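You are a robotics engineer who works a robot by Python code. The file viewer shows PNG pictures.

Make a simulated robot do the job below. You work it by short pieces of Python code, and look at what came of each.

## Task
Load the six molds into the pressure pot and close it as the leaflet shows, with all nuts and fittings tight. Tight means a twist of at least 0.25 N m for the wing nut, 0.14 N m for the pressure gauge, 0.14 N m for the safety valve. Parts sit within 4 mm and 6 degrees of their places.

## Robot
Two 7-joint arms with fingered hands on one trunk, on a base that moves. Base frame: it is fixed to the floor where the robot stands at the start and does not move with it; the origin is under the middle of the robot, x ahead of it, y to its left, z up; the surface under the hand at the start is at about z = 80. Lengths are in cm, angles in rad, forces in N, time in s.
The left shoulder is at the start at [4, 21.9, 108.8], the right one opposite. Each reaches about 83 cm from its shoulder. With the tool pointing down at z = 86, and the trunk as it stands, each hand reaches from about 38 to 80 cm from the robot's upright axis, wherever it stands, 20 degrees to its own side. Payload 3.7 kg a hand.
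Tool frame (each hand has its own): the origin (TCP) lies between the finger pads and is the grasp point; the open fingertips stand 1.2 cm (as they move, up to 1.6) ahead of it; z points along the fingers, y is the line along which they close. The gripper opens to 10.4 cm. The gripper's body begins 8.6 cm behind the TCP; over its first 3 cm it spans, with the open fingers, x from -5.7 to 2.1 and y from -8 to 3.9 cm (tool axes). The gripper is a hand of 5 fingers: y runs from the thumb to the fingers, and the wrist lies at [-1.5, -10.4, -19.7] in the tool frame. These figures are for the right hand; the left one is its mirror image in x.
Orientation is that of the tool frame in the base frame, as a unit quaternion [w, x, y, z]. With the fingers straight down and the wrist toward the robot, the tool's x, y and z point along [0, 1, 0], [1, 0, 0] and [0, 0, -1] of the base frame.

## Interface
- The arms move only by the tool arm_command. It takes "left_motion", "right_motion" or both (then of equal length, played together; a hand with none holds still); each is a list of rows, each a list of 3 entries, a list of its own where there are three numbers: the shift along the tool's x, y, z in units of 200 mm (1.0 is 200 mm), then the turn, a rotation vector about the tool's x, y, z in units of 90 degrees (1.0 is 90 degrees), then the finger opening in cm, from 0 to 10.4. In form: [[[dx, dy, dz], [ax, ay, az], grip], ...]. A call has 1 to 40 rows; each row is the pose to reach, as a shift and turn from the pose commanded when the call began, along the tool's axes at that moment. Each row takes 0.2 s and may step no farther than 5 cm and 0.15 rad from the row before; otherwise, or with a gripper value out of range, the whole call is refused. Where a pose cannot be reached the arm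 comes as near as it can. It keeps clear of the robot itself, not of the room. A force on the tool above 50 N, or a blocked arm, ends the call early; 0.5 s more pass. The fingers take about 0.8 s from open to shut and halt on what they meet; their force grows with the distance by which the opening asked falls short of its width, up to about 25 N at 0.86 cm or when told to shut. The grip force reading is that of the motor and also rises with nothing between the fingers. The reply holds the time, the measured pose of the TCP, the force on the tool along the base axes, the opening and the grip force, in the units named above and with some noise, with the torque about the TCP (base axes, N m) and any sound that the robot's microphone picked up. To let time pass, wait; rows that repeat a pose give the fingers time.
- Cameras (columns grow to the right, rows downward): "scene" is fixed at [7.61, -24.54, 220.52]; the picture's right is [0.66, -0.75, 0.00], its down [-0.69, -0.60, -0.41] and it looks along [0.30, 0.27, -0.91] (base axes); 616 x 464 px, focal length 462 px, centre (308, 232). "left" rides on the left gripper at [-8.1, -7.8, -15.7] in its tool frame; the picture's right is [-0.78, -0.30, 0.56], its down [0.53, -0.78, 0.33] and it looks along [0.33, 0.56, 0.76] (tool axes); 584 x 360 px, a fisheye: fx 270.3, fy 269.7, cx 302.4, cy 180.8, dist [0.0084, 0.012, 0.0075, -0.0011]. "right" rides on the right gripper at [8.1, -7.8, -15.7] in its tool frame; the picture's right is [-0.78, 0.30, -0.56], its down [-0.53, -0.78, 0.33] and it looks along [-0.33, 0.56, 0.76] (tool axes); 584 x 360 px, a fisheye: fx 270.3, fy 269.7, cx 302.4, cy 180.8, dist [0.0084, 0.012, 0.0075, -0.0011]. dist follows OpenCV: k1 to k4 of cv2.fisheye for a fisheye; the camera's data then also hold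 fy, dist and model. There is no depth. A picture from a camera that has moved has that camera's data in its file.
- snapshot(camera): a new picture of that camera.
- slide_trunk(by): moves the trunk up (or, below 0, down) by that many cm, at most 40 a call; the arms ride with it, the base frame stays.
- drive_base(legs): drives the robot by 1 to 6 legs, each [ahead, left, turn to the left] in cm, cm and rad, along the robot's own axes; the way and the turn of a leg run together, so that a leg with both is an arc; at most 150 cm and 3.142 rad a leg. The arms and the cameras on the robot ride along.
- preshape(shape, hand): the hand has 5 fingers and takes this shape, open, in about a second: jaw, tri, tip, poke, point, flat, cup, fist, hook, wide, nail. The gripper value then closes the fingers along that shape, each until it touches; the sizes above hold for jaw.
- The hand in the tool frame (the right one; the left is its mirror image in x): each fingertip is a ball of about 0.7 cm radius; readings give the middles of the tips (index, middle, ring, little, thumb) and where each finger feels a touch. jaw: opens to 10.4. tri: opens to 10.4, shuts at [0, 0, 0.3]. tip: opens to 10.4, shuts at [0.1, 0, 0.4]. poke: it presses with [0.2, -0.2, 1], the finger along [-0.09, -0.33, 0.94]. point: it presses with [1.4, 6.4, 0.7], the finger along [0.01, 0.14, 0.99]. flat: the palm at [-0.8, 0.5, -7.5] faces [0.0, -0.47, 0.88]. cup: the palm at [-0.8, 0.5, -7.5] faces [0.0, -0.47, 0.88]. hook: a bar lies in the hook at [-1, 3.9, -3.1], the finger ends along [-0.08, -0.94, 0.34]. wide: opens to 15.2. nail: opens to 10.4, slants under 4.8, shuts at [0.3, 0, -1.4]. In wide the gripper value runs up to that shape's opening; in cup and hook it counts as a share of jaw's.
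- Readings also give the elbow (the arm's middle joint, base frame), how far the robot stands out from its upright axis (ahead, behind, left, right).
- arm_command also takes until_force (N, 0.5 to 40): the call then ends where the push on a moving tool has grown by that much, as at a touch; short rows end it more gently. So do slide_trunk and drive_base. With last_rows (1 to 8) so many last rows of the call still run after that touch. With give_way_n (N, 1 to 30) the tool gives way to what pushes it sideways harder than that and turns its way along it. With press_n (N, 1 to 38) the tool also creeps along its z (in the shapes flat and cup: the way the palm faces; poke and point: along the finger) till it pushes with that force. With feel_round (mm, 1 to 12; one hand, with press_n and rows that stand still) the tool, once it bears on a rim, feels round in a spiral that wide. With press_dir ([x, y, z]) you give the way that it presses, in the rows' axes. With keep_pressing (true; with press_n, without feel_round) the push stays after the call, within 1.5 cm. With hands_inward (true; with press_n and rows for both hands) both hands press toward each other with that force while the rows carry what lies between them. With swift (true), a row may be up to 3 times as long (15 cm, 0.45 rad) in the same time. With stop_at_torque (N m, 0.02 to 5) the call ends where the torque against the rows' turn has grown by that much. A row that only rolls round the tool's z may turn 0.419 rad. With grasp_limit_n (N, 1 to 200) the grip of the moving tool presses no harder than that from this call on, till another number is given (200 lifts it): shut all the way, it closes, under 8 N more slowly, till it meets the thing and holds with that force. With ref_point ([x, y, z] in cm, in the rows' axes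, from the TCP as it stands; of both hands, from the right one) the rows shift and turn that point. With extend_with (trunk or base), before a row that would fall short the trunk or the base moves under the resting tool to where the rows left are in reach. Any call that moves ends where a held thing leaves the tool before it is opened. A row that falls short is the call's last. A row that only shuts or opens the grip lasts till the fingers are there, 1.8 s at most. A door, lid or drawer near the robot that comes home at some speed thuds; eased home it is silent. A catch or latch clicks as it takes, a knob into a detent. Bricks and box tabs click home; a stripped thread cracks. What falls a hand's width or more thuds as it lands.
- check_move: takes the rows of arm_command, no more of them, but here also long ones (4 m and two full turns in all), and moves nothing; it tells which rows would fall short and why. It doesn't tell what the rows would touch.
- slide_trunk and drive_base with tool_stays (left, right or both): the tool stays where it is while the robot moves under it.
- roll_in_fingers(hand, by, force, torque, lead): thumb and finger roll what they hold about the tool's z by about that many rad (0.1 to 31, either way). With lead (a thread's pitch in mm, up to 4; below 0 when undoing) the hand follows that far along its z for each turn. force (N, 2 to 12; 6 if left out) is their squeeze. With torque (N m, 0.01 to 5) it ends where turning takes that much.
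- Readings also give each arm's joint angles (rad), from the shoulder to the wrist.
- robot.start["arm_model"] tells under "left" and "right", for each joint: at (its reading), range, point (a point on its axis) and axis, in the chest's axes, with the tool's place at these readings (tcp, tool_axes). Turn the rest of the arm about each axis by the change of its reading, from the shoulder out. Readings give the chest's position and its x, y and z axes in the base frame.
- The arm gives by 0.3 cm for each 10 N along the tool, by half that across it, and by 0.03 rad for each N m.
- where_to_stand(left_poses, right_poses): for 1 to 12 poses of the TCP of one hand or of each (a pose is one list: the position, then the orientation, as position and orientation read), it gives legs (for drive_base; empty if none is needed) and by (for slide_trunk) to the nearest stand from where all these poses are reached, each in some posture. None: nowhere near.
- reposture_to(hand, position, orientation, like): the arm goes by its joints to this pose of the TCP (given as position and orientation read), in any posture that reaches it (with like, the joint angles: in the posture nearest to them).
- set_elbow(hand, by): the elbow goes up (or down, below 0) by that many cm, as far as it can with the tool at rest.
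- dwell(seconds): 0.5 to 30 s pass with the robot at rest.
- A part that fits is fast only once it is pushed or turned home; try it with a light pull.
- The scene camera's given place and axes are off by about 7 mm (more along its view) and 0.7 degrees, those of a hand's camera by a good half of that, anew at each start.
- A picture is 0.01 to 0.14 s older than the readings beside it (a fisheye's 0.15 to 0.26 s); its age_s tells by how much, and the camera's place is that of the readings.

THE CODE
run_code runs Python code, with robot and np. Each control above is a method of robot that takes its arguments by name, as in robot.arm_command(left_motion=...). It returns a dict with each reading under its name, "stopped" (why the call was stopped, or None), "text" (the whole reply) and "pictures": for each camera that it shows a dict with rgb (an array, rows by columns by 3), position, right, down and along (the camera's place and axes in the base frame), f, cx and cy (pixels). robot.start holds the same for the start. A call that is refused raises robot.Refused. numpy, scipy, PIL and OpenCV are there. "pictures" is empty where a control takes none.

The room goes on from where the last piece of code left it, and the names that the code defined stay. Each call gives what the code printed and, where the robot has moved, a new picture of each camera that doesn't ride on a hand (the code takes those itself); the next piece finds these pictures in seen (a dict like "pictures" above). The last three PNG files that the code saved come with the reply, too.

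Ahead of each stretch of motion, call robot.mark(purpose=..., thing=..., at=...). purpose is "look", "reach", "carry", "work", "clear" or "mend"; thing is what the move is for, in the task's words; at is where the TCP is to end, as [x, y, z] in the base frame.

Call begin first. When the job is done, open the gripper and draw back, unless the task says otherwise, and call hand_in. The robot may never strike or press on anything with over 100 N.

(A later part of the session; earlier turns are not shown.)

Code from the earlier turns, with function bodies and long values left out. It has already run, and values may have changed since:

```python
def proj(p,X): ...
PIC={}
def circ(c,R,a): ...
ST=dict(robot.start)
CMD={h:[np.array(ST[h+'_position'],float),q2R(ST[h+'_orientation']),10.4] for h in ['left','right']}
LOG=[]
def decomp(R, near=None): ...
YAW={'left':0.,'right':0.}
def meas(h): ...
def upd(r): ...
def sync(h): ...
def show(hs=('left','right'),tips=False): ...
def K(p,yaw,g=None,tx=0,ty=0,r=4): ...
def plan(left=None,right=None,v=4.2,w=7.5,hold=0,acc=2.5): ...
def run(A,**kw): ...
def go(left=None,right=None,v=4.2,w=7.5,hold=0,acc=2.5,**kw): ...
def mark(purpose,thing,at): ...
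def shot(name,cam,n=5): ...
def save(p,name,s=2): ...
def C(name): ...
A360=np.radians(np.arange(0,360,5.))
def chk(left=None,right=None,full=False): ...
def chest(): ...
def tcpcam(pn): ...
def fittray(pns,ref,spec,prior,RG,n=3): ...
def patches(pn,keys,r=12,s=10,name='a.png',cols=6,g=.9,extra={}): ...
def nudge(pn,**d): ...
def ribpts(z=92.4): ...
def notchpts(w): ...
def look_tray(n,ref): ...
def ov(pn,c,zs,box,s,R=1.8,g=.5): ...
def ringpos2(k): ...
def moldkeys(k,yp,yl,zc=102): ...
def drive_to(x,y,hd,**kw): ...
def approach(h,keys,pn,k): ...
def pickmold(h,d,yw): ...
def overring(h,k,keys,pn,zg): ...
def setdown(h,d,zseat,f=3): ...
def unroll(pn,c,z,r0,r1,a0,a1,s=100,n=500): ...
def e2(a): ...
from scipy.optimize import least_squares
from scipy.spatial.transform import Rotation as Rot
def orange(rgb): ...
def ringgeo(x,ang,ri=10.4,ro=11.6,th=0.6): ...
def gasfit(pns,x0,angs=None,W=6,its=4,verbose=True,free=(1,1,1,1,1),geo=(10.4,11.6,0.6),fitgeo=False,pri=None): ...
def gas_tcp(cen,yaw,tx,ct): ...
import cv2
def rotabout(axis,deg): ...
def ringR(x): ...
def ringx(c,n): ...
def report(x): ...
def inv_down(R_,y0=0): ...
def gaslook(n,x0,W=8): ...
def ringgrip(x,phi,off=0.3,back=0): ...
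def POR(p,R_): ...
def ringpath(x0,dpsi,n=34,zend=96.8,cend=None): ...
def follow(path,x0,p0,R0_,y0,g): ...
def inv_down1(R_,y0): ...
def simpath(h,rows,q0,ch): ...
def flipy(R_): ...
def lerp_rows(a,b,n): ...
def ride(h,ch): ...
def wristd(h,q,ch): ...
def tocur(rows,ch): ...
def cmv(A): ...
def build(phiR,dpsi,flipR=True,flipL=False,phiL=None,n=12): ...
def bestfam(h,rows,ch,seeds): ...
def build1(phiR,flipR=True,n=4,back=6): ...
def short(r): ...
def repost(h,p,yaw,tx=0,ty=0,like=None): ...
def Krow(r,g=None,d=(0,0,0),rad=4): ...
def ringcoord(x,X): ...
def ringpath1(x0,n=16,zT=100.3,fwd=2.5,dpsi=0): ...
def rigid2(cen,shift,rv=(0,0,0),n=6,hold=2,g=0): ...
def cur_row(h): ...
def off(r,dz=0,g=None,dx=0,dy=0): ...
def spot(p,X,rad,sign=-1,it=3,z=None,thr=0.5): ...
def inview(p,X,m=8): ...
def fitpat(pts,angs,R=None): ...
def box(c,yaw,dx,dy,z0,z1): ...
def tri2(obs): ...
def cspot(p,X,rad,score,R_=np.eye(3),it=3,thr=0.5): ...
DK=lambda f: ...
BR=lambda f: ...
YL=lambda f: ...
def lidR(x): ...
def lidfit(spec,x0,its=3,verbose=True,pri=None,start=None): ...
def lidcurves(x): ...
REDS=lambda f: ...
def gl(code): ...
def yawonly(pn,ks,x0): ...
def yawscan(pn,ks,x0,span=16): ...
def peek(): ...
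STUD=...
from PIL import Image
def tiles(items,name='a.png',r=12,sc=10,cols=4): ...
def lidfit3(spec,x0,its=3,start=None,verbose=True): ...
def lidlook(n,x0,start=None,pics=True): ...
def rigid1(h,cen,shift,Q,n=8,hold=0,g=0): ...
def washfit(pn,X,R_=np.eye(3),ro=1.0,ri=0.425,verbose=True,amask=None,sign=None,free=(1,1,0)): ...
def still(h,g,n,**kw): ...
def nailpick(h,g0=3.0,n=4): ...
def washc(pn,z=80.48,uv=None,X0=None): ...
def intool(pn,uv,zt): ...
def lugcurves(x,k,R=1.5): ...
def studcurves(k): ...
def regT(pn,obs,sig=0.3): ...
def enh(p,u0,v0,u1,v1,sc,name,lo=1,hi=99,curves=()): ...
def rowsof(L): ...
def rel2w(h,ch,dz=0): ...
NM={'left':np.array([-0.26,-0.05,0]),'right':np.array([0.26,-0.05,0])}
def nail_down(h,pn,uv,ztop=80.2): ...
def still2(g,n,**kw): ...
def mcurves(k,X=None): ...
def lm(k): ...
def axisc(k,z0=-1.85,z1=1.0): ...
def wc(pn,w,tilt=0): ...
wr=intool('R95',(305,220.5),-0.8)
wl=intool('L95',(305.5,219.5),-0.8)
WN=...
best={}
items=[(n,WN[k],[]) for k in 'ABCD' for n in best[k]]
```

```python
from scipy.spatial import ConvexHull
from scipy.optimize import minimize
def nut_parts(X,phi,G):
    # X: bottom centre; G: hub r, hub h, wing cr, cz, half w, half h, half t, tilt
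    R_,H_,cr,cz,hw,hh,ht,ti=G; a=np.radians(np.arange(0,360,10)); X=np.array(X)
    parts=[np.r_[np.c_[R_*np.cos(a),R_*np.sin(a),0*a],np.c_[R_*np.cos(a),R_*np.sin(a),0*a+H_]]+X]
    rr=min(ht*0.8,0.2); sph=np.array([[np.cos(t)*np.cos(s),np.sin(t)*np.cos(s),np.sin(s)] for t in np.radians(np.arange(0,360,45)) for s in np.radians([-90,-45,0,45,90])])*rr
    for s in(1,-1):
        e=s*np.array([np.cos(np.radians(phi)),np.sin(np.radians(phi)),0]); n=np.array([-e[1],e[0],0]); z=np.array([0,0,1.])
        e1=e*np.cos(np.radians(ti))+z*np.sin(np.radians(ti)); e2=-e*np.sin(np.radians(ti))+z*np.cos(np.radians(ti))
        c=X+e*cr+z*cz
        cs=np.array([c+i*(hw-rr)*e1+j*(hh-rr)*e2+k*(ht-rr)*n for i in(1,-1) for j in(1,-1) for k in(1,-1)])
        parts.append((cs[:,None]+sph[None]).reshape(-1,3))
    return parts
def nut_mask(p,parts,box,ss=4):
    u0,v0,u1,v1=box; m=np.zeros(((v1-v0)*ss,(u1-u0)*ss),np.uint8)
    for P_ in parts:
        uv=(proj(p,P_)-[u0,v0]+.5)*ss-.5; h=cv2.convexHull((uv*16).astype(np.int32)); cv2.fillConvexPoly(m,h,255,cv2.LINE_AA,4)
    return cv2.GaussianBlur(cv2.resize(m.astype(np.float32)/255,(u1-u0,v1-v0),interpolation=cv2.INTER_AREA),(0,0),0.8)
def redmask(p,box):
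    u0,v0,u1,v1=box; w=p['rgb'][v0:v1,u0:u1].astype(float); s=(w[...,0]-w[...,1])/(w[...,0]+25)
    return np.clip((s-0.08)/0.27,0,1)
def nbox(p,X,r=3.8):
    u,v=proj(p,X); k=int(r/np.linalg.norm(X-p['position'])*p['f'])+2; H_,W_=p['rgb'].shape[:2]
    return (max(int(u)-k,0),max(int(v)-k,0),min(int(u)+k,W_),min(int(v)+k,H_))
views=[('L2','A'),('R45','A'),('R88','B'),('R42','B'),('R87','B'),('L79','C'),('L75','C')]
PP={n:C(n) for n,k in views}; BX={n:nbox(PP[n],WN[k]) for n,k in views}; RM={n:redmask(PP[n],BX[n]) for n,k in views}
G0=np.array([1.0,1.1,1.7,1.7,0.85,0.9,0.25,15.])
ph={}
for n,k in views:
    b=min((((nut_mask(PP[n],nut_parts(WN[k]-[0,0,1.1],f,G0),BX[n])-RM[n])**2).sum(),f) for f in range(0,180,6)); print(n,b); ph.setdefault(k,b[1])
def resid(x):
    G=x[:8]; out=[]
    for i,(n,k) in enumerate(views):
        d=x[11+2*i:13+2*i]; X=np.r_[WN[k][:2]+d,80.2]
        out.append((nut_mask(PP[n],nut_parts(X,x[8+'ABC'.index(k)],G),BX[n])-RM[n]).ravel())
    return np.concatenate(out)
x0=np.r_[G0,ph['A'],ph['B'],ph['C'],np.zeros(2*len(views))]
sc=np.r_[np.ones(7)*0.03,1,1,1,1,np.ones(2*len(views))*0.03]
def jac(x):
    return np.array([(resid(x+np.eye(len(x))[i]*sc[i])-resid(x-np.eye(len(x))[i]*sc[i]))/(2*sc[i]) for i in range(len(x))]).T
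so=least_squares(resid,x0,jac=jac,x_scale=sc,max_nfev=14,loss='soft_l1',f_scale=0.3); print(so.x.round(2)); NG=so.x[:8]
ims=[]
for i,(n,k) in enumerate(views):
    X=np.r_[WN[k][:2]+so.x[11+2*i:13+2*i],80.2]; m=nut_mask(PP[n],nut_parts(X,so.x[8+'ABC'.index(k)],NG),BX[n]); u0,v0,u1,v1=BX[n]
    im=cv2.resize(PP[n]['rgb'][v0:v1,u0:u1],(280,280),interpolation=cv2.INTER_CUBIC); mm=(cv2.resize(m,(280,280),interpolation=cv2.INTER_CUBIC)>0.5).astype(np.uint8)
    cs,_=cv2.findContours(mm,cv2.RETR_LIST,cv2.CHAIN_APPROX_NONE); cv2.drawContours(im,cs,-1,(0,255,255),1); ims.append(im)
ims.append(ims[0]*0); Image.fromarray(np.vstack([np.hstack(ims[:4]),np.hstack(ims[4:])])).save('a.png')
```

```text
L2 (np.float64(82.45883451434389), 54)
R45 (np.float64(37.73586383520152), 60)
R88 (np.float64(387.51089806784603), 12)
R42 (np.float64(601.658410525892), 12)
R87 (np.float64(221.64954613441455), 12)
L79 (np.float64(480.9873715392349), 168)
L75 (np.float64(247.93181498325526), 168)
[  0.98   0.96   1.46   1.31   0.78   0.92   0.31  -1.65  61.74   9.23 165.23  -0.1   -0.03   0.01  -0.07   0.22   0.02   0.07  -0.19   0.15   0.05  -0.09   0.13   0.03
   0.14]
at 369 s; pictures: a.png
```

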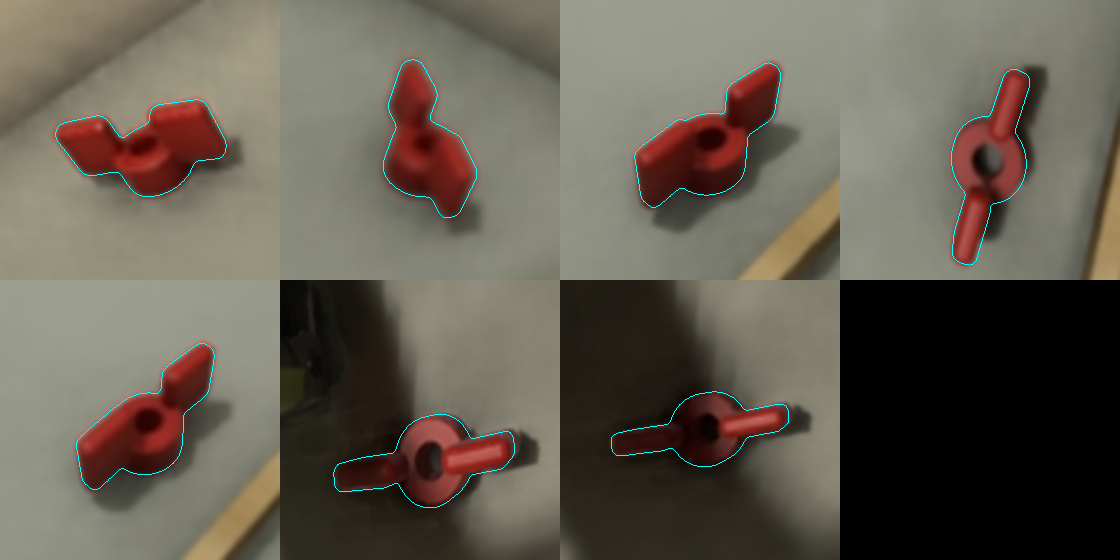

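```python
seenw=set()
for e in LOG:
    for h in('right',):
        if h+'_fingertips' in e:
            T_=np.array(e[h+'_fingertips']); w=e[h+'_grip_width']
            key=(round(w*2)/2,tuple(np.round(T_[1:3,2]/2)))
            if key not in seenw and w<6.5:
                seenw.add(key); print(e['clock'],w,T_.round(2).tolist(), e.get(h+'_hand shape'))
print([k for k in ST.keys()])
```

```text
74.1 6.43 [[0.87, 3.86, 0.34], [-0.92, 3.93, 0.43], [-2.43, -0.72, -5.61], [-3.66, -0.82, -6.23], [-0.03, -4.03, 0.36]] None
75.8 4.25 [[0.86, 2.86, 0.42], [-0.83, 2.68, 0.33], [-2.55, -0.7, -6.19], [-3.66, -0.83, -6.7], [0.0, -3.0, 0.32]] None
85.8 5.91 [[0.81, 3.8, 0.37], [-0.9, 3.58, 0.41], [-2.5, -0.68, -5.59], [-3.59, -0.85, -6.23], [-0.01, -3.61, 0.34]] None
91.0 4.51 [[0.87, 2.97, 0.38], [-0.91, 3.05, 0.43], [-2.5, -0.68, -5.59], [-3.62, -0.8, -6.24], [-0.02, -3.14, 0.32]] None
97.9 1.41 [[0.9, 1.27, 0.41], [-0.94, 1.52, 0.3], [-2.48, -0.63, -6.53], [-3.7, -0.66, -7.07], [-0.01, -1.52, 0.26]] None
132.6 5.7 [[0.81, 3.48, 0.38], [-0.86, 3.66, 0.46], [-2.5, -0.62, -5.67], [-3.68, -0.81, -6.43], [0.06, -3.77, 0.3]] None
176.4 3.26 [[0.92, 2.39, 0.44], [-0.94, 2.4, 0.35], [-2.58, -0.67, -5.48], [-3.6, -0.77, -6.26], [0.03, -2.52, 0.32]] None
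179.6 3.24 [[0.92, 2.39, 0.44], [-0.98, 2.32, 0.45], [-2.58, -0.67, -5.48], [-3.6, -0.77, -6.26], [0.03, -2.52, 0.32]] None
181.5 0.53 [[0.87, 0.92, 0.32], [-0.69, 0.94, 0.32], [-2.54, -0.69, -6.13], [-3.63, -0.82, -6.76], [0.05, -1.04, 0.24]] None
194.1 0.03 [[0.69, -0.01, 0.09], [-0.98, -0.65, -0.38], [-2.51, -0.54, -6.51], [-3.68, -0.53, -7.11], [0.05, 1.51, -0.71]] None
225.4 1.03 [[0.83, 1.07, 0.31], [-0.88, 1.07, 0.28], [-2.52, -0.45, -6.62], [-3.73, -0.49, -7.01], [0.05, -0.96, 0.26]] None
240.5 4.95 [[0.92, 3.11, 0.37], [-0.77, 3.28, 0.34], [-2.55, -0.7, -5.57], [-3.57, -0.78, -6.22], [-0.03, -3.3, 0.31]] None
338.5 3.21 [[0.15, 2.28, -1.4], [-0.86, -0.41, -4.69], [-2.45, -0.69, -5.47], [-3.57, -0.78, -6.22], [0.21, -2.41, -1.6]] None
346.2 1.43 [[0.27, 1.41, -1.31], [-0.99, -0.34, -4.88], [-2.47, -0.73, -5.66], [-3.54, -0.88, -6.27], [0.22, -1.71, -1.56]] None
347.6 1.33 [[0.27, 1.41, -1.31], [-0.92, -0.29, -5.7], [-2.57, -0.56, -6.25], [-3.65, -0.62, -6.93], [0.32, -1.64, -1.52]] None
['stopped', 'text', 'clock', 'left_position', 'left_orientation', 'left_contact_force', 'left_wrist_torque', 'left_grip_width', 'left_gripper_force', 'left_shape', 'left_fingertips', 'left_joint angles', 'left_elbow', 'right_position', 'right_orientation', 'right_contact_force', 'right_wrist_torque', 'right_grip_width', 'right_gripper_force', 'right_shape', 'right_fingertips', 'right_joint angles', 'right_elbow', 'trunk travel left (down, up)', 'robot x, y, heading', 'stands out', 'chest position', 'chest axes', 'pictures', 'arm_model', "left joints allow a turn about the tool's z of", "right joints allow a turn about the tool's z of", 'left_mean force', 'left_touch', 'right_mean force', 'stopped in row 6 (left hand)', 'stopped in row 14 (left hand)', 'stopped in row 10 (left hand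)', 'right_touch', 'stopped in row 10 (right hand)', 'stopped in row 7 (right hand)', 'stopped in row 9 (right hand)', 'stopped in row 3 (right hand)', 'stopped in row 4 (right hand)', 'stopped in row 5 (right hand)', 'stopped in row 4 (left hand)', 'stopped in row 19 (left hand)', 'stopped in row 8 (left hand)', 'the right tool went since the first touch', 'the left tool went since the first touch', 'stopped in row 3 (left hand)']
at 369 s; pictures: none, as the robot has not moved
```

```python
PHI={'A':61.7,'B':9.2,'C':165.2}
l0=cur_row('left'); r0=cur_row('right')
yA=PHI['A']-90
Rk=[Krow(r0,3.4,(0,0,1.0),1),Krow(r0,3.6,(0,0,5),3),K([66,0.5,96],-5,4.2,r=8),K([81.0,-0.3,85.5],yA,4.2)]
Lk=[Krow(l0,3.4,(0,0,1.0),1),Krow(l0,3.4,(0,0,7.5),3),K([40,35,103],10,3.2)]
print(chk(left=Lk,right=Rk,full=True))
print(short(cmv({'right':plan(right=Rk+[K([81.0,-0.3,81.0],yA,4.2)])['right']})))
W4=np.array([61.95,75.9,80.2])
for P3 in[(0.5,36,108.7,10),(0,40,108.7,12),(-1,44,108.7,12.5)]:
    for y in(-20,-5,10,25):
        st=tocur([[40,35,103,10,0,0,3]],chest()) 
        rows=np.r_[rowsof([[43.2,21.7,102,-100],[40,35,103,-40],[40,35,103,10]]),tocur(rowsof([[55,76,95,y],[W4[0],W4[1],85,y],[W4[0],W4[1],79.3,y]]),P3)]
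        print(P3,y,short(cmv({'left':rows}))[:200])
print(chest())
```

```text
ok 20
every row is in reach
(0.5, 36, 108.7, 10) -20 every row is in reach
(0.5, 36, 108.7, 10) -5 every row is in reach
(0.5, 36, 108.7, 10) 10 every row is in reach
(0.5, 36, 108.7, 10) 25 every row is in reach
(0, 40, 108.7, 12) -20 every row is in reach
(0, 40, 108.7, 12) -5 every row is in reach
(0, 40, 108.7, 12) 10 every row is in reach
(0, 40, 108.7, 12) 25 every row is in reach
(-1, 44, 108.7, 12.5) -20 every row is in reach
(-1, 44, 108.7, 12.5) -5 every row is in reach
(-1, 44, 108.7, 12.5) 10 every row is in reach
(-1, 44, 108.7, 12.5) 25 every row is in reach
(6.2, -0.29, 108.73, np.float64(19.709748152500318))
at 369 s; pictures: scene
```

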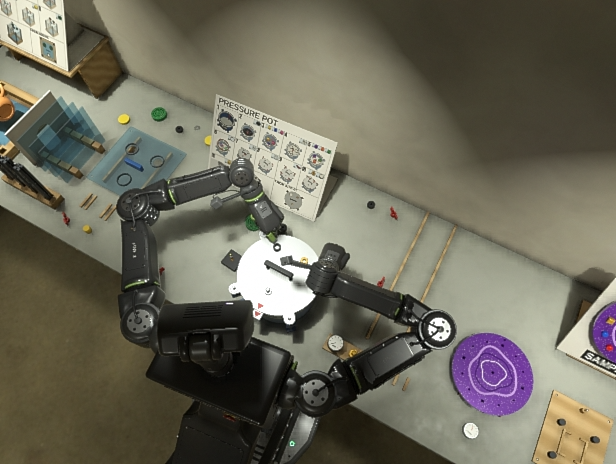

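```python
mark('clear','washer',[50,1.3,100.5])
run({'left':np.array([off(l0,0.05,2.6),off(l0,0.5,3.4),off(l0,1.6,3.4),off(l0,3.6,3.4),off(l0,5.6,3.4),off(l0,6.8,3.4)]),
     'right':np.array([off(r0,0.05,2.6),off(r0,0.5,3.4),off(r0,1.6,3.4),off(r0,3.6,3.8),off(r0,5.4,5,0.6),off(r0,6.4,6.5,1.6)])})
upd(robot.preshape(shape='tri',hand='right')); CMD['right'][2]=10.4
shot('R97','right'); shot('L97','left')
mark('reach','wing nut',[81.0,-0.3,85.0])
Rk=[K([66,0.5,97],-5,6,r=8),K([81.0,-0.3,85.0],yA,4.0)]
Lk=[K([40,35,103],0,3.2)]
print(chk(left=Lk,right=Rk))
go(left=Lk,right=Rk,hold=2); show()
shot('R98','right'); save(C('R98'),'a.png') if False else Image.fromarray(C('R98')['rgb']).resize((1168,720),Image.BICUBIC).save('a.png')
tiles([('R97',STUD['FR']-[0,0,1.2],[]),('L97',STUD['FL']-[0,0,1.2],[])],'b.png',r=25,sc=8,cols=2)
```

```text
ok 16
t 376.7 stopped: None | base [5.95, -0.11, 0.344] chest z 108.62
left p [ 40.12  34.98 103.01] ypt [-0.1 -0.2 -0.3] cmd-p [-0.12  0.02 -0.01] F [0.9, 0.5, -0.1] T [0.07, -0.02, -0.02] w 3.36 gf 0.1 q [ 2.04  1.13 -1.62  2.1   1.55 -1.27  0.68] elb [6.03, 52.29, 115.6]
right p [81.1  -0.34 85.01] ypt [-28.4   0.    0. ] cmd-p [-0.1   0.04 -0.01] F [-0.3, -0.5, 0.3] T [0.0, 0.0, 0.01] w 3.87 gf 0.0 q [ 1.48  0.29 -1.51  0.72 -2.28  1.36 -1.79] elb [48.61, -15.77, 106.13]
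  >> left_mean force: [0.17, 0.06, 0.04]
  >> right_mean force: [-0.05, 0.08, 0.02]
  >> left joints allow a turn about the tool's z of: [3.316, -2.793]
  >> right joints allow a turn about the tool's z of: [0.175, -1.047]
at 377 s; pictures: scene, a.png, b.png
```

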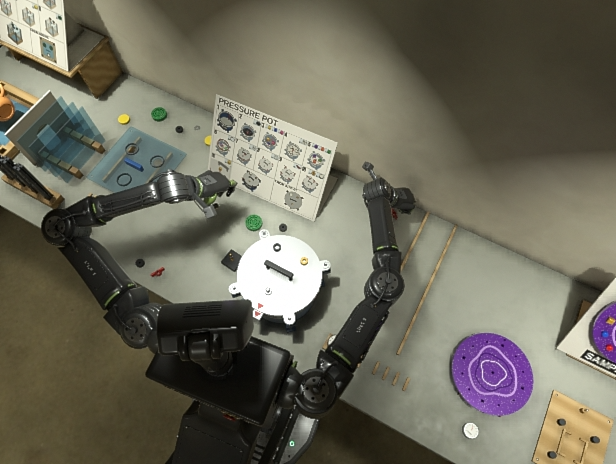

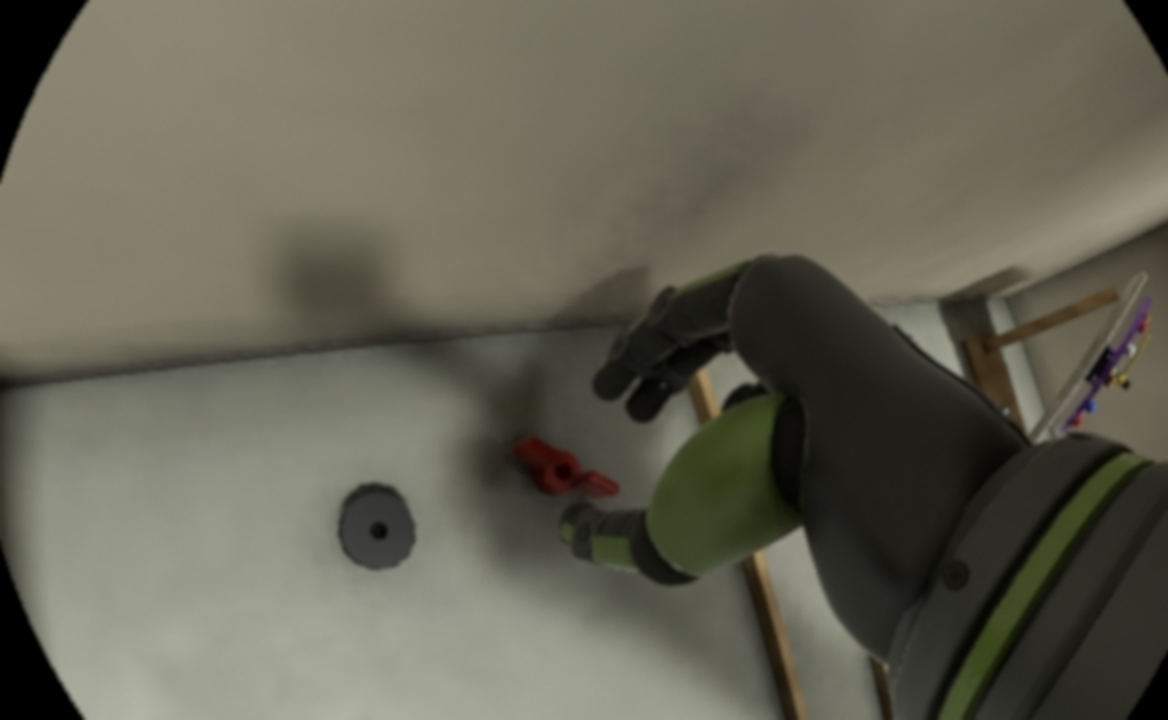

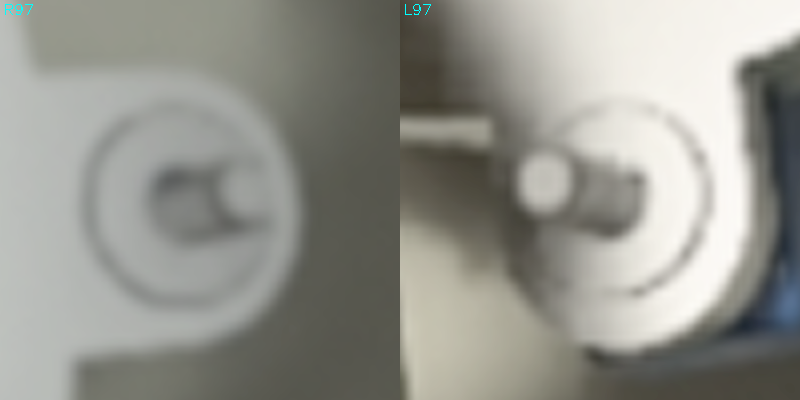

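```python
NG=np.array([0.98,0.96,1.46,1.31,0.78,0.92,0.30,0.0])
def fit_nut(pn,X0,phi0,free=(0,1,3),name=None,occ=True,scan=False,quiet=False):
    p=C(pn); X0=np.array(X0,float); bx=nbox(p,X0+[0,0,1.1],4.0); rm=redmask(p,bx); u0,v0,u1,v1=bx
    w=p['rgb'][v0:v1,u0:u1].astype(float); wt=np.ones(rm.shape)
    if occ:
        dark=((w.max(2)<62)&(rm<0.3))|((w[...,1]-w[...,0]>8)&(w[...,1]-w[...,2]>25)); wt=1-cv2.dilate(dark.astype(np.uint8),np.ones((3,3),np.uint8))*0.97
    x0=np.r_[X0,phi0]; free=list(free); st=np.array([.03,.03,.03,1.])[free]
    def full(y): x=x0.copy(); x[free]=y; return x
    def f(y): x=full(y); return ((nut_mask(p,nut_parts(x[:3],x[3],NG),bx)-rm)*wt).ravel()
    if scan:
        i=free.index(3); y=x0[free].copy(); b=[]
        for a in range(0,180,8): y[i]=a; b.append(((f(y)**2).sum(),a))
        x0[3]=min(b)[1]
    J=lambda y:np.array([(f(y+np.eye(len(y))[i]*st[i])-f(y-np.eye(len(y))[i]*st[i]))/(2*st[i]) for i in range(len(y))]).T
    so=least_squares(f,x0[free],jac=J,x_scale=st,max_nfev=25,loss='soft_l1',f_scale=0.3); x=full(so.x)
    if not quiet: print(pn,'nut',x.round(2),'cost',round(so.cost,1))
    if name:
        m=nut_mask(p,nut_parts(x[:3],x[3],NG),bx); s=max(int(560/(u1-u0)),1)
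        im=cv2.resize((255*(p['rgb'][v0:v1,u0:u1]/255.)**0.7).astype(np.uint8),None,fx=s,fy=s,interpolation=cv2.INTER_CUBIC); mm=(cv2.resize(m,None,fx=s,fy=s,interpolation=cv2.INTER_CUBIC)>0.5).astype(np.uint8)
        cs,_=cv2.findContours(mm,cv2.RETR_LIST,cv2.CHAIN_APPROX_NONE); cv2.drawContours(im,cs,-1,(0,255,255),1)
        for q in proj(p,circ(x[:3]+[0,0,NG[1]],0.43,A360[::6])): cv2.circle(im,(int((q[0]-u0+.5)*s),int((q[1]-v0+.5)*s)),1,(255,255,0),-1)
        Image.fromarray(im).save(name)
    return x
x=fit_nut('R98',[81,-0.3,80.15],61.7,name='a.png')
x2=fit_nut('R98',[81,-0.3,80.15],61.7,free=(0,1,2,3))
P,Rm=tcpcam('R98'); print(P,Rm.T@(x[:3]-P), ST['right_fingertips'])
```

```text
R98 nut [81.04 -0.57 80.15 62.27] cost 2.5
R98 nut [81.01 -0.45 80.35 62.49] cost 2.3
[81.14 -0.25 85.  ] [-0.33  0.07  4.85] [[0.71, 2.72, 0.38], [-0.92, 2.73, 0.4], [-2.52, -0.62, -5.52], [-3.63, -0.75, -6.12], [0.05, -2.8, 0.32]]
at 377 s; pictures: a.png
```

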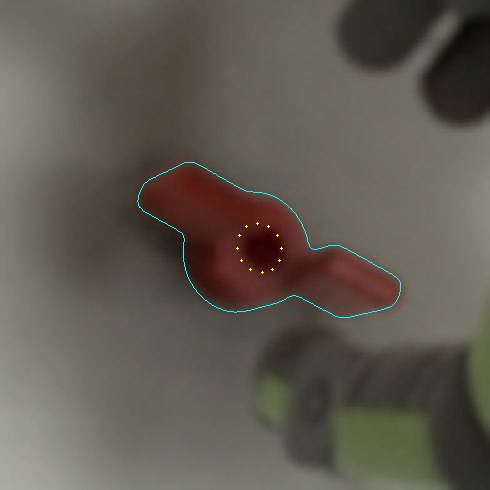

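```python
def nut_down(h,pn,x,g=3.4):
    P,Rm=tcpcam(pn); w=Rm.T@(x[:3]-P); d=CMD[h][1]@np.r_[w[0],w[1]-0.1,0]; l0=cur_row(h)
    dy=((x[3]-90-decomp(Rm,YAW[h])[0])+90)%180-90; print('in tool',w.round(2),'shift',d.round(2),'dyaw',round(dy,1))
    dz=81.55-l0[2]; rows=[]
    for f,k in((0.25,0.5),(0.6,0.9),(0.88,1),(1,1)):
        a=off(l0,dz*f,l0[6]+(g-l0[6])*k,d[0]*k,d[1]*k); a[3]+=dy*k; rows.append(a)
    rows+=[off(rows[-1],-0.16*k) for k in range(1,7)]
    run({h:np.array(rows)},until_force=2.5); show(h,True)
xa=(x+x2)/2
mark('reach','wing nut',[xa[0],xa[1],81.1])
nut_down('right','R98',xa)
shot('R99','right'); x=fit_nut('R99',np.r_[xa[:2],80.15],xa[3],name='a.png'); P,Rm=tcpcam('R99'); print(P,Rm.T@(x[:3]-P))
```

```text
in tool [-0.29  0.02  4.75] shift [-0.2  -0.22  0.  ] dyaw 0.9
t 379.6 stopped: stopped in row 9 (right hand): the force on the tool changed by as much as was asked; the commanded pose now lies on the row's line, as far along as the tool got | base [5.95, -0.11, 0.344] chest z 108.62
right p [80.62 -0.46 81.15] ypt [-27.3  -0.   -0.2] cmd-p [0. 0. 0.] F [0.3, 0.1, 0.3] T [-0.02, 0.01, 0.0] w 3.37 gf 0.1 q [ 1.43  0.3  -1.53  0.73 -2.3   1.3  -1.76] elb [48.61, -16.21, 104.57]
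  tips [[0.82, 2.38, 0.46], [-0.94, 2.41, 0.4], [-2.52, -0.62, -5.52], [-3.59, -0.8, -6.03], [0.01, -2.6, 0.3]]
  >> right_touch: [-, -, -, -, [0.41, -2.77, 1.31]]
  >> right joints allow a turn about the tool's z of: [0.175, -1.047]
  >> stopped in row 9 (right hand): the force on the tool changed by as much as was asked; the commanded pose now lies on the row's line, as far along as the tool got
R99 nut [81.06 -0.47 80.15 61.24] cost 31.1
[80.69 -0.31 81.24] [0.02 0.4  1.09]
at 380 s; pictures: scene, a.png
```

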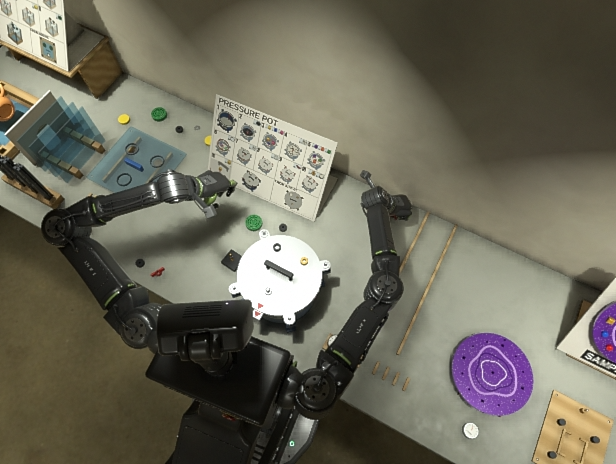

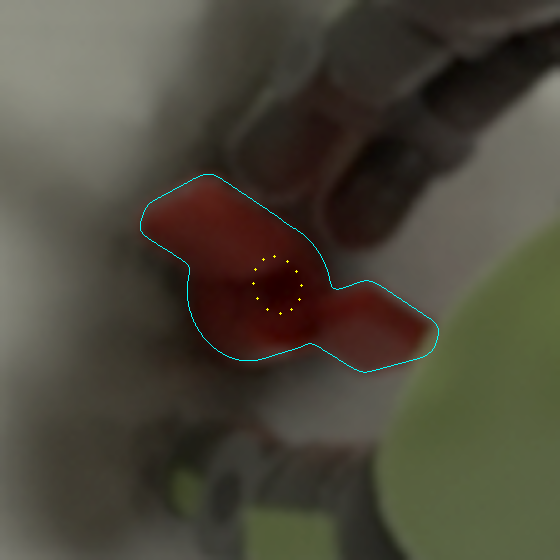

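```python
mark('reach','wing nut',[80.8,-0.5,81.1])
r=upd(robot.arm_command(right_motion=[[[0,0.1/20,0],[0,0,0],2.4],[[0,0.2/20,0],[0,0,0],0],[[0,0.2/20,0],[0,0,0],0]],press_n=2,grasp_limit_n=12)); sync('right'); CMD['right'][2]=0
show('right',True)
mark('carry','wing nut',[79.5,-0.3,85])
r0=cur_row('right'); run({'right':np.array([off(r0,0.6),off(r0,1.8,None,-0.2),off(r0,3.2,None,-0.8),off(r0,4,None,-1.2),off(r0,4,None,-1.2),off(r0,4,None,-1.2)])}); show('right',True)
shot('R100','right'); P,Rm=tcpcam('R100'); x=fit_nut('R100',P+Rm@[0,0.1,1.1],YAW['right']+90,name='a.png'); print(P,Rm.T@(x[:3]-P))
x=fit_nut('R100',P+Rm@[0,0.1,1.1],YAW['right']+90,free=(0,1,2,3)); print(P,Rm.T@(x[:3]-P))
```

```text
t 380.7 stopped: stopped in row 2 (right hand): the held thing left the tool; the commanded pose is now the measured one | base [5.95, -0.11, 0.344] chest z 108.62
right p [80.82 -0.55 81.11] ypt [-27.3  -0.   -0.2] cmd-p [0. 0. 0.] F [0.8, 0.2, 1.3] T [0.01, -0.03, 0.03] w 2.07 gf 12.2 q [ 1.42  0.3  -1.53  0.72 -2.3   1.3  -1.77] elb [48.65, -16.11, 104.35]
  tips [[0.89, 1.57, 0.27], [-0.83, 1.3, 0.18], [-2.46, -0.71, -6.26], [-3.6, -0.7, -6.74], [0.12, -1.12, 0.07]]
  >> right_touch: [[0.71, 1.22, 0.36], [-0.42, 0.97, 0.21], -, -, [0.33, -0.48, 0.13]]
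  >> right joints allow a turn about the tool's z of: [0.175, -1.047]
  >> stopped in row 2 (right hand): the held thing left the tool; the commanded pose is now the measured one
t 382.0 stopped: None | base [5.95, -0.11, 0.344] chest z 108.62
right p [79.58 -0.7  85.04] ypt [-27.3  -0.   -0.2] cmd-p [0.04 0.15 0.07] F [-0.2, 0.4, -0.7] T [-0.02, -0.03, -0.03] w 1.74 gf 12.1 q [ 1.48  0.36 -1.52  0.88 -2.28  1.4  -1.74] elb [48.95, -18.21, 106.06]
  tips [[0.89, 1.62, 0.41], [-0.91, 1.21, 0.24], [-2.46, -0.53, -6.49], [-3.69, -0.48, -6.96], [0.02, -1.11, 0.11]]
  >> left_mean force: [0.04, -0.47, -0.4]
  >> right_mean force: [0.03, -0.13, 0.12]
  >> right_touch: [[0.68, 1.16, 0.42], [-0.44, 1.05, 0.18], -, -, [0.13, -0.49, 0.08]]
  >> right joints allow a turn about the tool's z of: [0.349, -1.047]
R100 nut [80.14 -0.65 83.87 62.86] cost 13.6
[79.61 -0.56 84.97] [0.16 0.51 1.1 ]
R100 nut [80.09 -0.55 84.04 63.24] cost 13.3
[79.61 -0.56 84.97] [0.23 0.43 0.93]
at 382 s; pictures: scene, a.png
```

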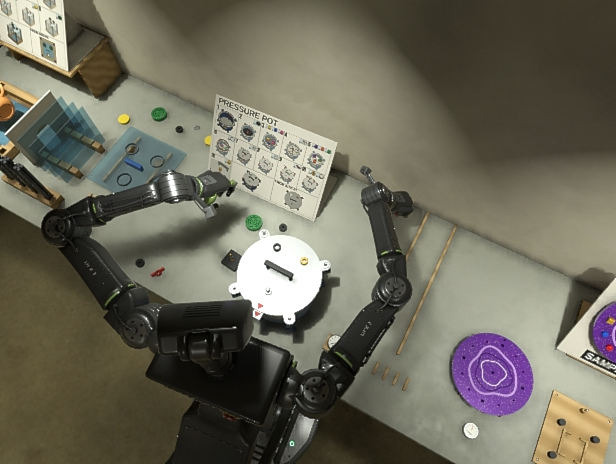

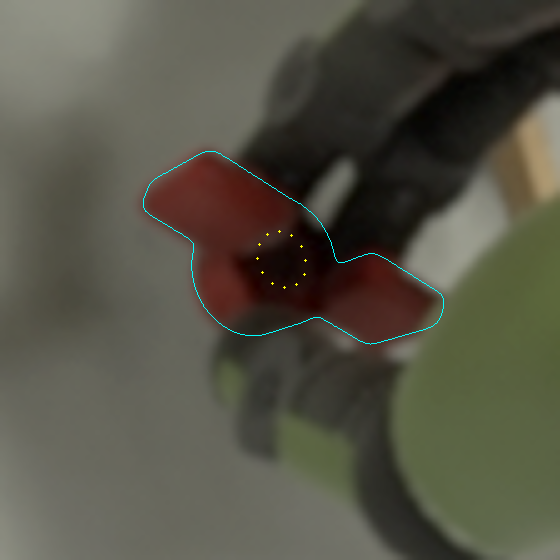

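```python
mark('carry','wing nut',[50,3,105])
Rk=[K([68,-0.5,98],-10,0,r=8),K([51,2,105],10,0)]
print(chk(right=Rk)); go(right=Rk,hold=1); show('right',True)
shot('R101','right')
mark('reach','washer',[40,64,103])
drive_to(0.5,36,10); show()
shot('L101','left'); shot('R102','right')
Image.fromarray(C('L101')['rgb']).resize((1168,720),Image.BICUBIC).save('a.png')
enh(C('R101'),260,185,350,260,8,'b.png',lo=0.5,hi=80)
```

```text
ok 11
t 384.8 stopped: None | base [5.95, -0.11, 0.344] chest z 108.45
right p [ 51.12   1.84 105.2 ] ypt [10.1  0.2 -0.1] cmd-p [-0.12  0.16 -0.2 ] F [0.1, 0.3, -0.1] T [0.01, -0.02, 0.0] w 1.51 gf 12.3 q [ 1.92  0.7  -1.37  2.09 -1.78  1.79 -1.66] elb [46.1, -29.25, 117.54]
  tips [[0.87, 1.59, 0.41], [-0.97, 1.07, 0.34], [-2.52, -0.46, -6.5], [-3.69, -0.48, -6.96], [0.07, -1.12, 0.13]]
  >> right_touch: [[0.72, 1.13, 0.42], [-0.42, 0.86, 0.26], -, -, [0.26, -0.6, 0.15]]
  >> right joints allow a turn about the tool's z of: [5.236, -1.047]
t 387.8 stopped: None | base [0.5, 35.58, 0.177] chest z 108.58
left p [ 39.81  64.95 103.02] ypt [-9.8 -0.1 -0.2] cmd-p [0. 0. 0.] F [-1.2, -0.4, -0.3] T [-0.04, 0.03, -0.01] w 3.36 gf 0.1 q [ 2.04  1.12 -1.62  2.09  1.55 -1.27  0.67] elb [8.99, 87.76, 115.48]
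right p [ 45.31  30.56 105.11] ypt [ 0.3  0.1 -0.2] cmd-p [0. 0. 0.] F [0.2, -0.4, -0.5] T [0.03, -0.02, 0.01] w 1.37 gf 12.1 q [ 1.92  0.7  -1.37  2.09 -1.78  1.79 -1.66] elb [35.19, 0.75, 117.66]
  >> right_touch: [[0.7, 1.11, 0.36], [-0.33, 0.91, 0.29], -, -, [0.28, -0.64, 0.22]]
at 388 s; pictures: scene, a.png, b.png
```

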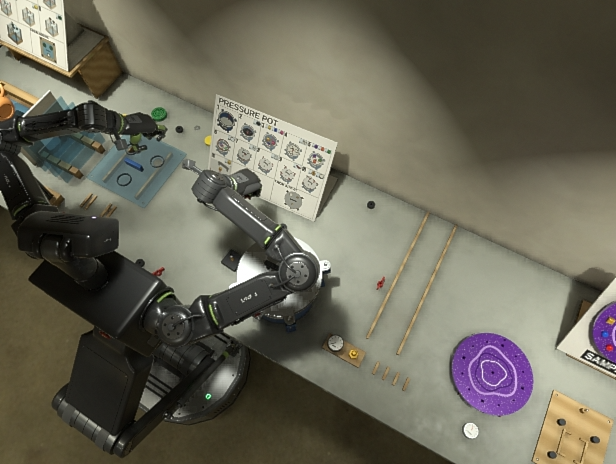

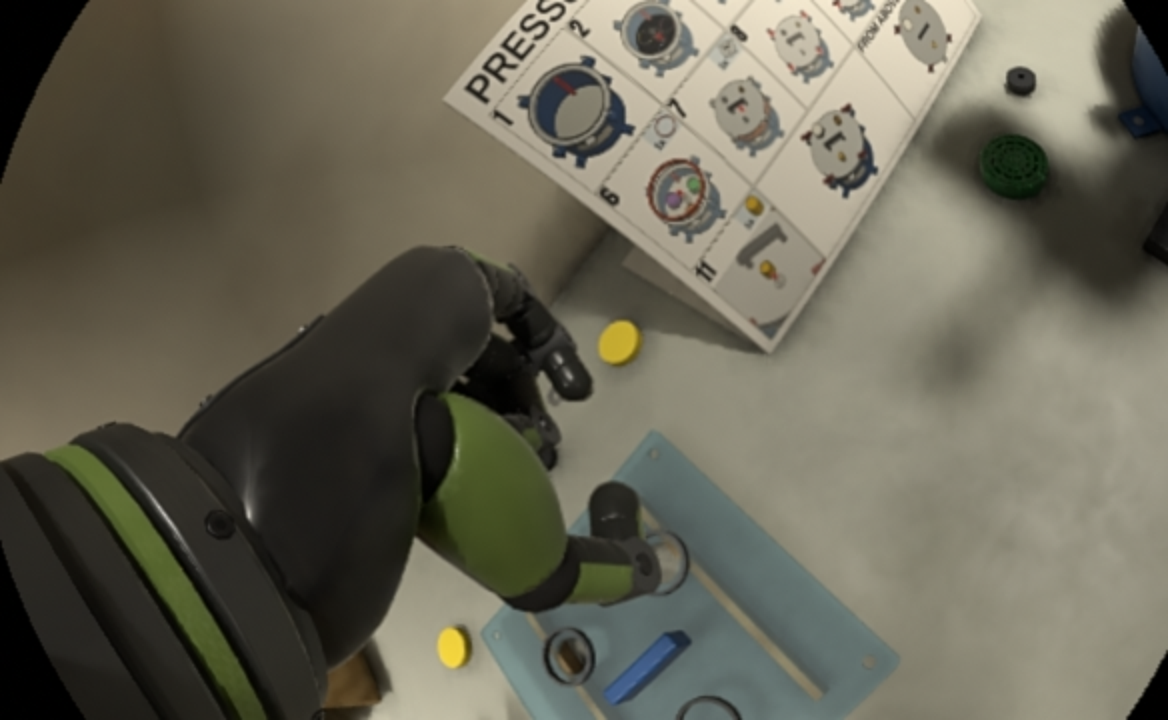

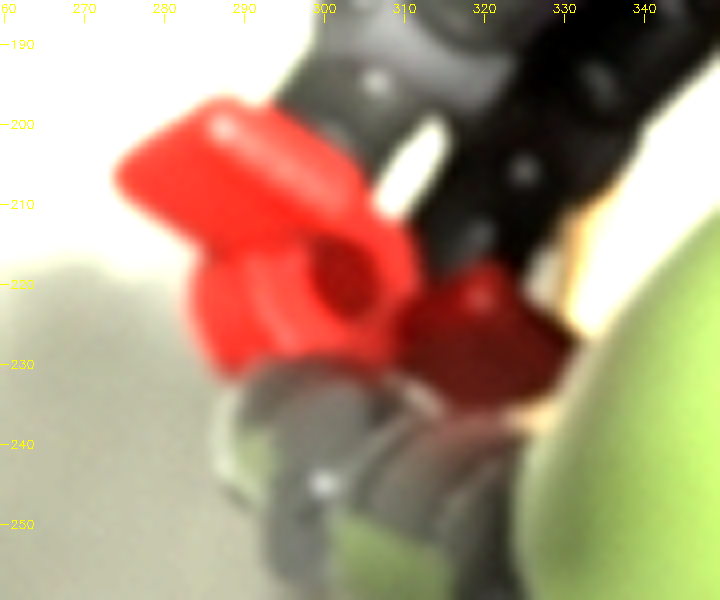

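```python
def nut6(pn,w0=(0.1,0.3,1.1),a0=(0,0,0),name=None,prior=(0.3,0.3,0.12,20,20,20),wbox=None):
    # nut pose in the tool frame: w = centre of hub top, a = tilt about tool x, y and turn about z (deg); wings along tool x
    p=C(pn); P,Rm=tcpcam(pn); bx=nbox(p,P+Rm@[0,0.2,0],3.6); rm=redmask(p,bx); u0,v0,u1,v1=bx
    w=p['rgb'][v0:v1,u0:u1].astype(float)
    base=nut_parts([0,0,-NG[1]],0,NG); F=np.diag([1,-1,-1.])
    def pose(x): return Rm@Rot.from_rotvec(np.radians(x[3:6])).as_matrix()@F, P+Rm@x[:3]
    def parts(x): Q,c=pose(x); return [c+b@Q.T for b in base]
    wt=np.ones(rm.shape); uu,vv=np.meshgrid(np.arange(u0,u1),np.arange(v0,v1))
    green=(w[...,1]-w[...,0]>3)&(w[...,1]-w[...,2]>20); wt*=1-cv2.dilate(green.astype(np.uint8),np.ones((5,5),np.uint8))
    th=P+Rm@(p['tips'][4]); 
    for d in(0,0.5,1.0,1.5):
        q=proj(p,th+Rm@[0,-0.5*d,-d]); wt*=np.hypot(uu-q[0],vv-q[1])>12.5
    x0=np.r_[w0[0],w0[1],w0[2]-NG[1],a0]; st=np.array([.03,.03,.03,1,1,1.])
    def f(x): return np.r_[((nut_mask(p,parts(x),bx)-rm)*wt).ravel(),(x-x0)/np.array(prior)*0.7]
    J=lambda y:np.array([(f(y+np.eye(6)[i]*st[i])-f(y-np.eye(6)[i]*st[i]))/(2*st[i]) for i in range(6)]).T
    so=least_squares(f,x0,jac=J,x_scale=st,max_nfev=30,loss='soft_l1',f_scale=0.3); x=so.x
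    Q,c=pose(x); bot=Rm.T@(c-Q[:,2]*NG[1]-P); print(pn,'hub top',x[:3].round(2),'bottom',bot.round(2),'tilt',x[3:].round(1),'cost',round(so.cost,1))
    if name:
        m=nut_mask(p,parts(x),bx); s=max(int(560/(u1-u0)),1)
        im=cv2.resize((255*(p['rgb'][v0:v1,u0:u1]/255.)**0.7*(0.6+0.4*wt[...,None])).astype(np.uint8),None,fx=s,fy=s,interpolation=cv2.INTER_CUBIC); mm=(cv2.resize(m,None,fx=s,fy=s,interpolation=cv2.INTER_CUBIC)>0.5).astype(np.uint8)
        cs,_=cv2.findContours(mm,cv2.RETR_LIST,cv2.CHAIN_APPROX_NONE); cv2.drawContours(im,cs,-1,(0,255,255),1)
        a=np.radians(np.arange(0,360,20))
        for r_ in(0.43,0.98):
            for q in proj(p,c+np.c_[r_*np.cos(a),r_*np.sin(a),0*a]@Q.T): cv2.circle(im,(int((q[0]-u0+.5)*s),int((q[1]-v0+.5)*s)),1,(255,255,0),-1)
        Image.fromarray(im).save(name)
    return bot,x
nut6('R100'); nut6('R101',name='a.png'); nut6('R102',name='b.png'); print(ST['right_fingertips'])
Lk=[K([54,75,97],-8,3.2,r=6),K([W4[0],W4[1],86],-5,3.2,r=3),K([W4[0],W4[1],81.8],-5,3.2)]
print(chk(left=Lk))
```

```text
R100 hub top [0.04 0.61 0.39] bottom [0.04 0.51 1.35] tilt [ 5.7 -0.3  0.9] cost 32.8
R101 hub top [0.2  0.46 0.13] bottom [0.25 0.35 1.08] tilt [6.2 2.9 0.9] cost 40.5
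R102 hub top [-0.25  0.99  1.13] bottom [-0.27  1.    2.09] tilt [-0.8 -0.7  5. ] cost 32.9
[[0.86, 1.62, 0.41], [-0.97, 1.07, 0.34], [-2.52, -0.46, -6.5], [-3.69, -0.48, -6.96], [0.16, -1.08, 0.2]]
ok 11
at 388 s; pictures: scene, a.png, b.png
```

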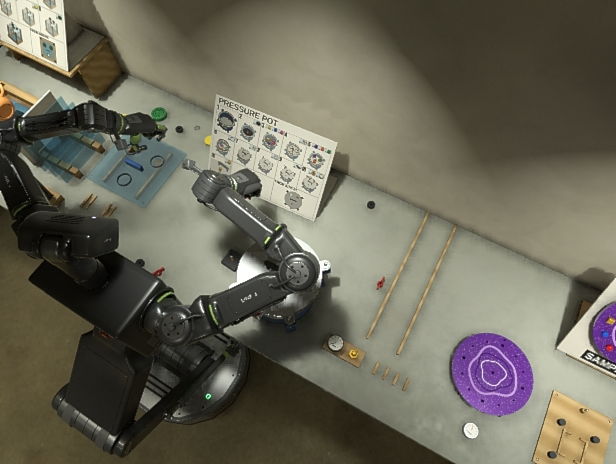

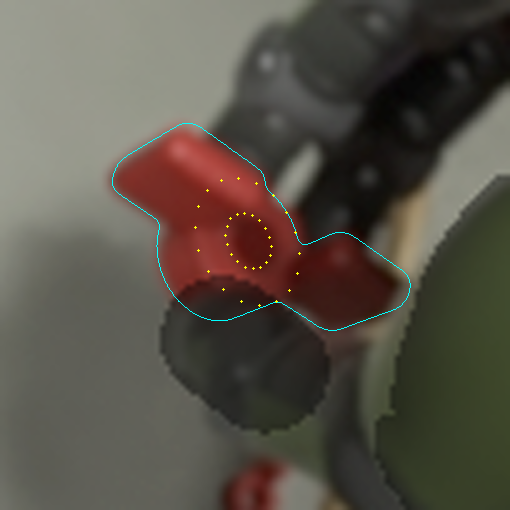

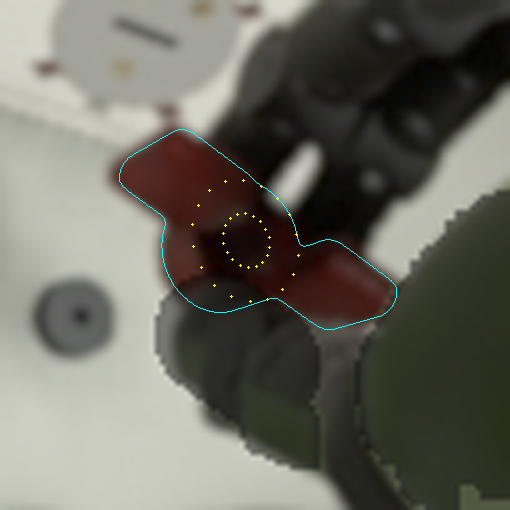

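```python
mark('reach','washer',[W4[0],W4[1],81.8])
Lk=[K([53,75.5,97],-8,3.2,r=6),K([W4[0],W4[1],86],-5,3.2,r=3),K([W4[0],W4[1],82.0],-5,3.2)]
go(left=Lk,hold=2); show('left',True)
shot('L102','left'); p=C('L102'); print(proj(p,W4))
enh(p,270,190,350,270,9,'a.png',curves=[circ(W4,1.1,A360[::10])])
```

```text
t 390.7 stopped: None | base [0.5, 35.58, 0.177] chest z 108.27
left p [61.96 75.86 82.  ] ypt [-5.3 -0.4 -0.2] cmd-p [-0.01  0.04  0.  ] F [-0.7, 0.1, -0.3] T [0.01, 0.0, -0.01] w 3.36 gf 0.0 q [ 1.51  0.68 -1.7   1.02  1.56 -0.76  0.1 ] elb [22.51, 80.87, 106.6]
  tips [[-0.33, 2.4, -1.32], [0.84, -0.32, -4.85], [2.42, -0.73, -5.54], [3.64, -0.81, -6.22], [-0.25, -2.49, -1.55]]
  >> left_mean force: [0.12, 0.18, 0.05]
  >> right_mean force: [0.45, 0.2, -0.62]
  >> right_touch: [[0.74, 1.14, 0.38], [-0.5, 0.92, 0.3], -, -, [0.28, -0.5, 0.21]]
  >> left joints allow a turn about the tool's z of: [0.524, -1.571]
[316.89 228.03]
at 391 s; pictures: scene, a.png
```

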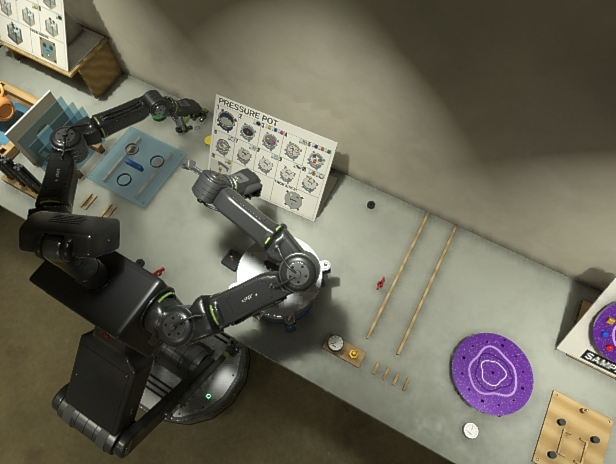

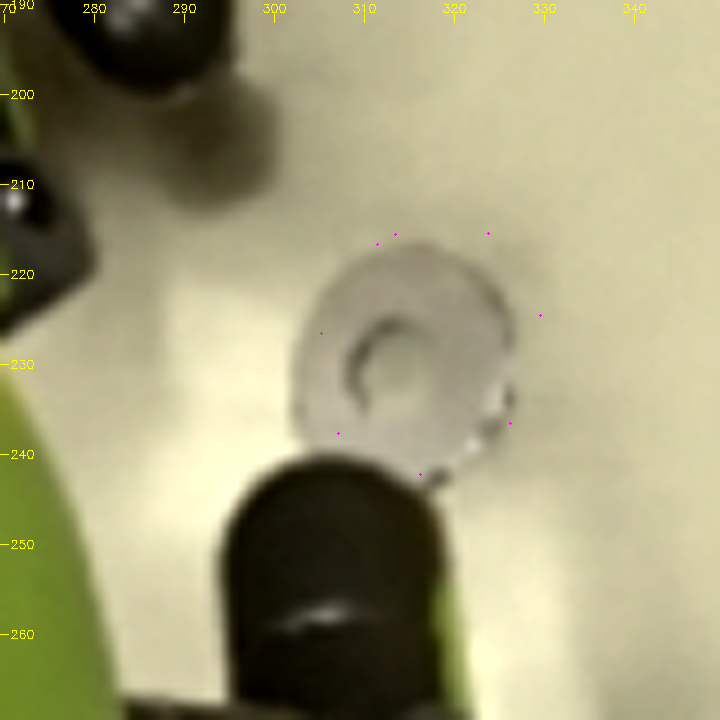

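```python
mark('reach','washer',[W4[0],W4[1]+0.2,79.4])
nail_down('left','L102',(313.2,230.7))
shot('L103','left'); p=C('L103')
enh(p,270,190,350,270,8,'a.png'); print(NM)
```

```text
left washer in tool [0.42 0.21 1.8 ] shift [0.31 0.66 0.  ]
t 393.5 stopped: stopped in row 10 (left hand): the force on the tool changed by as much as was asked; the commanded pose now lies on the row's line, as far along as the tool got | base [0.5, 35.58, 0.177] chest z 108.6
left p [62.44 76.66 79.31] ypt [-5.1 -0.4 -0.2] cmd-p [0. 0. 0.] F [0.6, 0.4, 2.1] T [-0.01, -0.01, 0.04] w 3.22 gf 0.2 q [ 1.45  0.64 -1.69  0.93  1.6  -0.7   0.03] elb [23.37, 80.08, 105.05]
  tips [[-0.21, 2.32, -1.41], [0.84, -0.32, -4.85], [2.42, -0.73, -5.54], [3.64, -0.81, -6.22], [-0.18, -2.4, -1.46]]
  >> left_touch: [[-0.62, 1.89, -0.57], -, -, -, -]
  >> right_touch: [[0.75, 1.21, 0.37], [-0.48, 0.87, 0.24], -, -, [0.25, -0.47, 0.14]]
  >> left joints allow a turn about the tool's z of: [0.524, -1.571]
  >> stopped in row 10 (left hand): the force on the tool changed by as much as was asked; the commanded pose now lies on the row's line, as far along as the tool got
{'left': array([-0.26, -0.05,  0.  ]), 'right': array([ 0.26, -0.05,  0.  ])}
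at 394 s; pictures: scene, a.png
```

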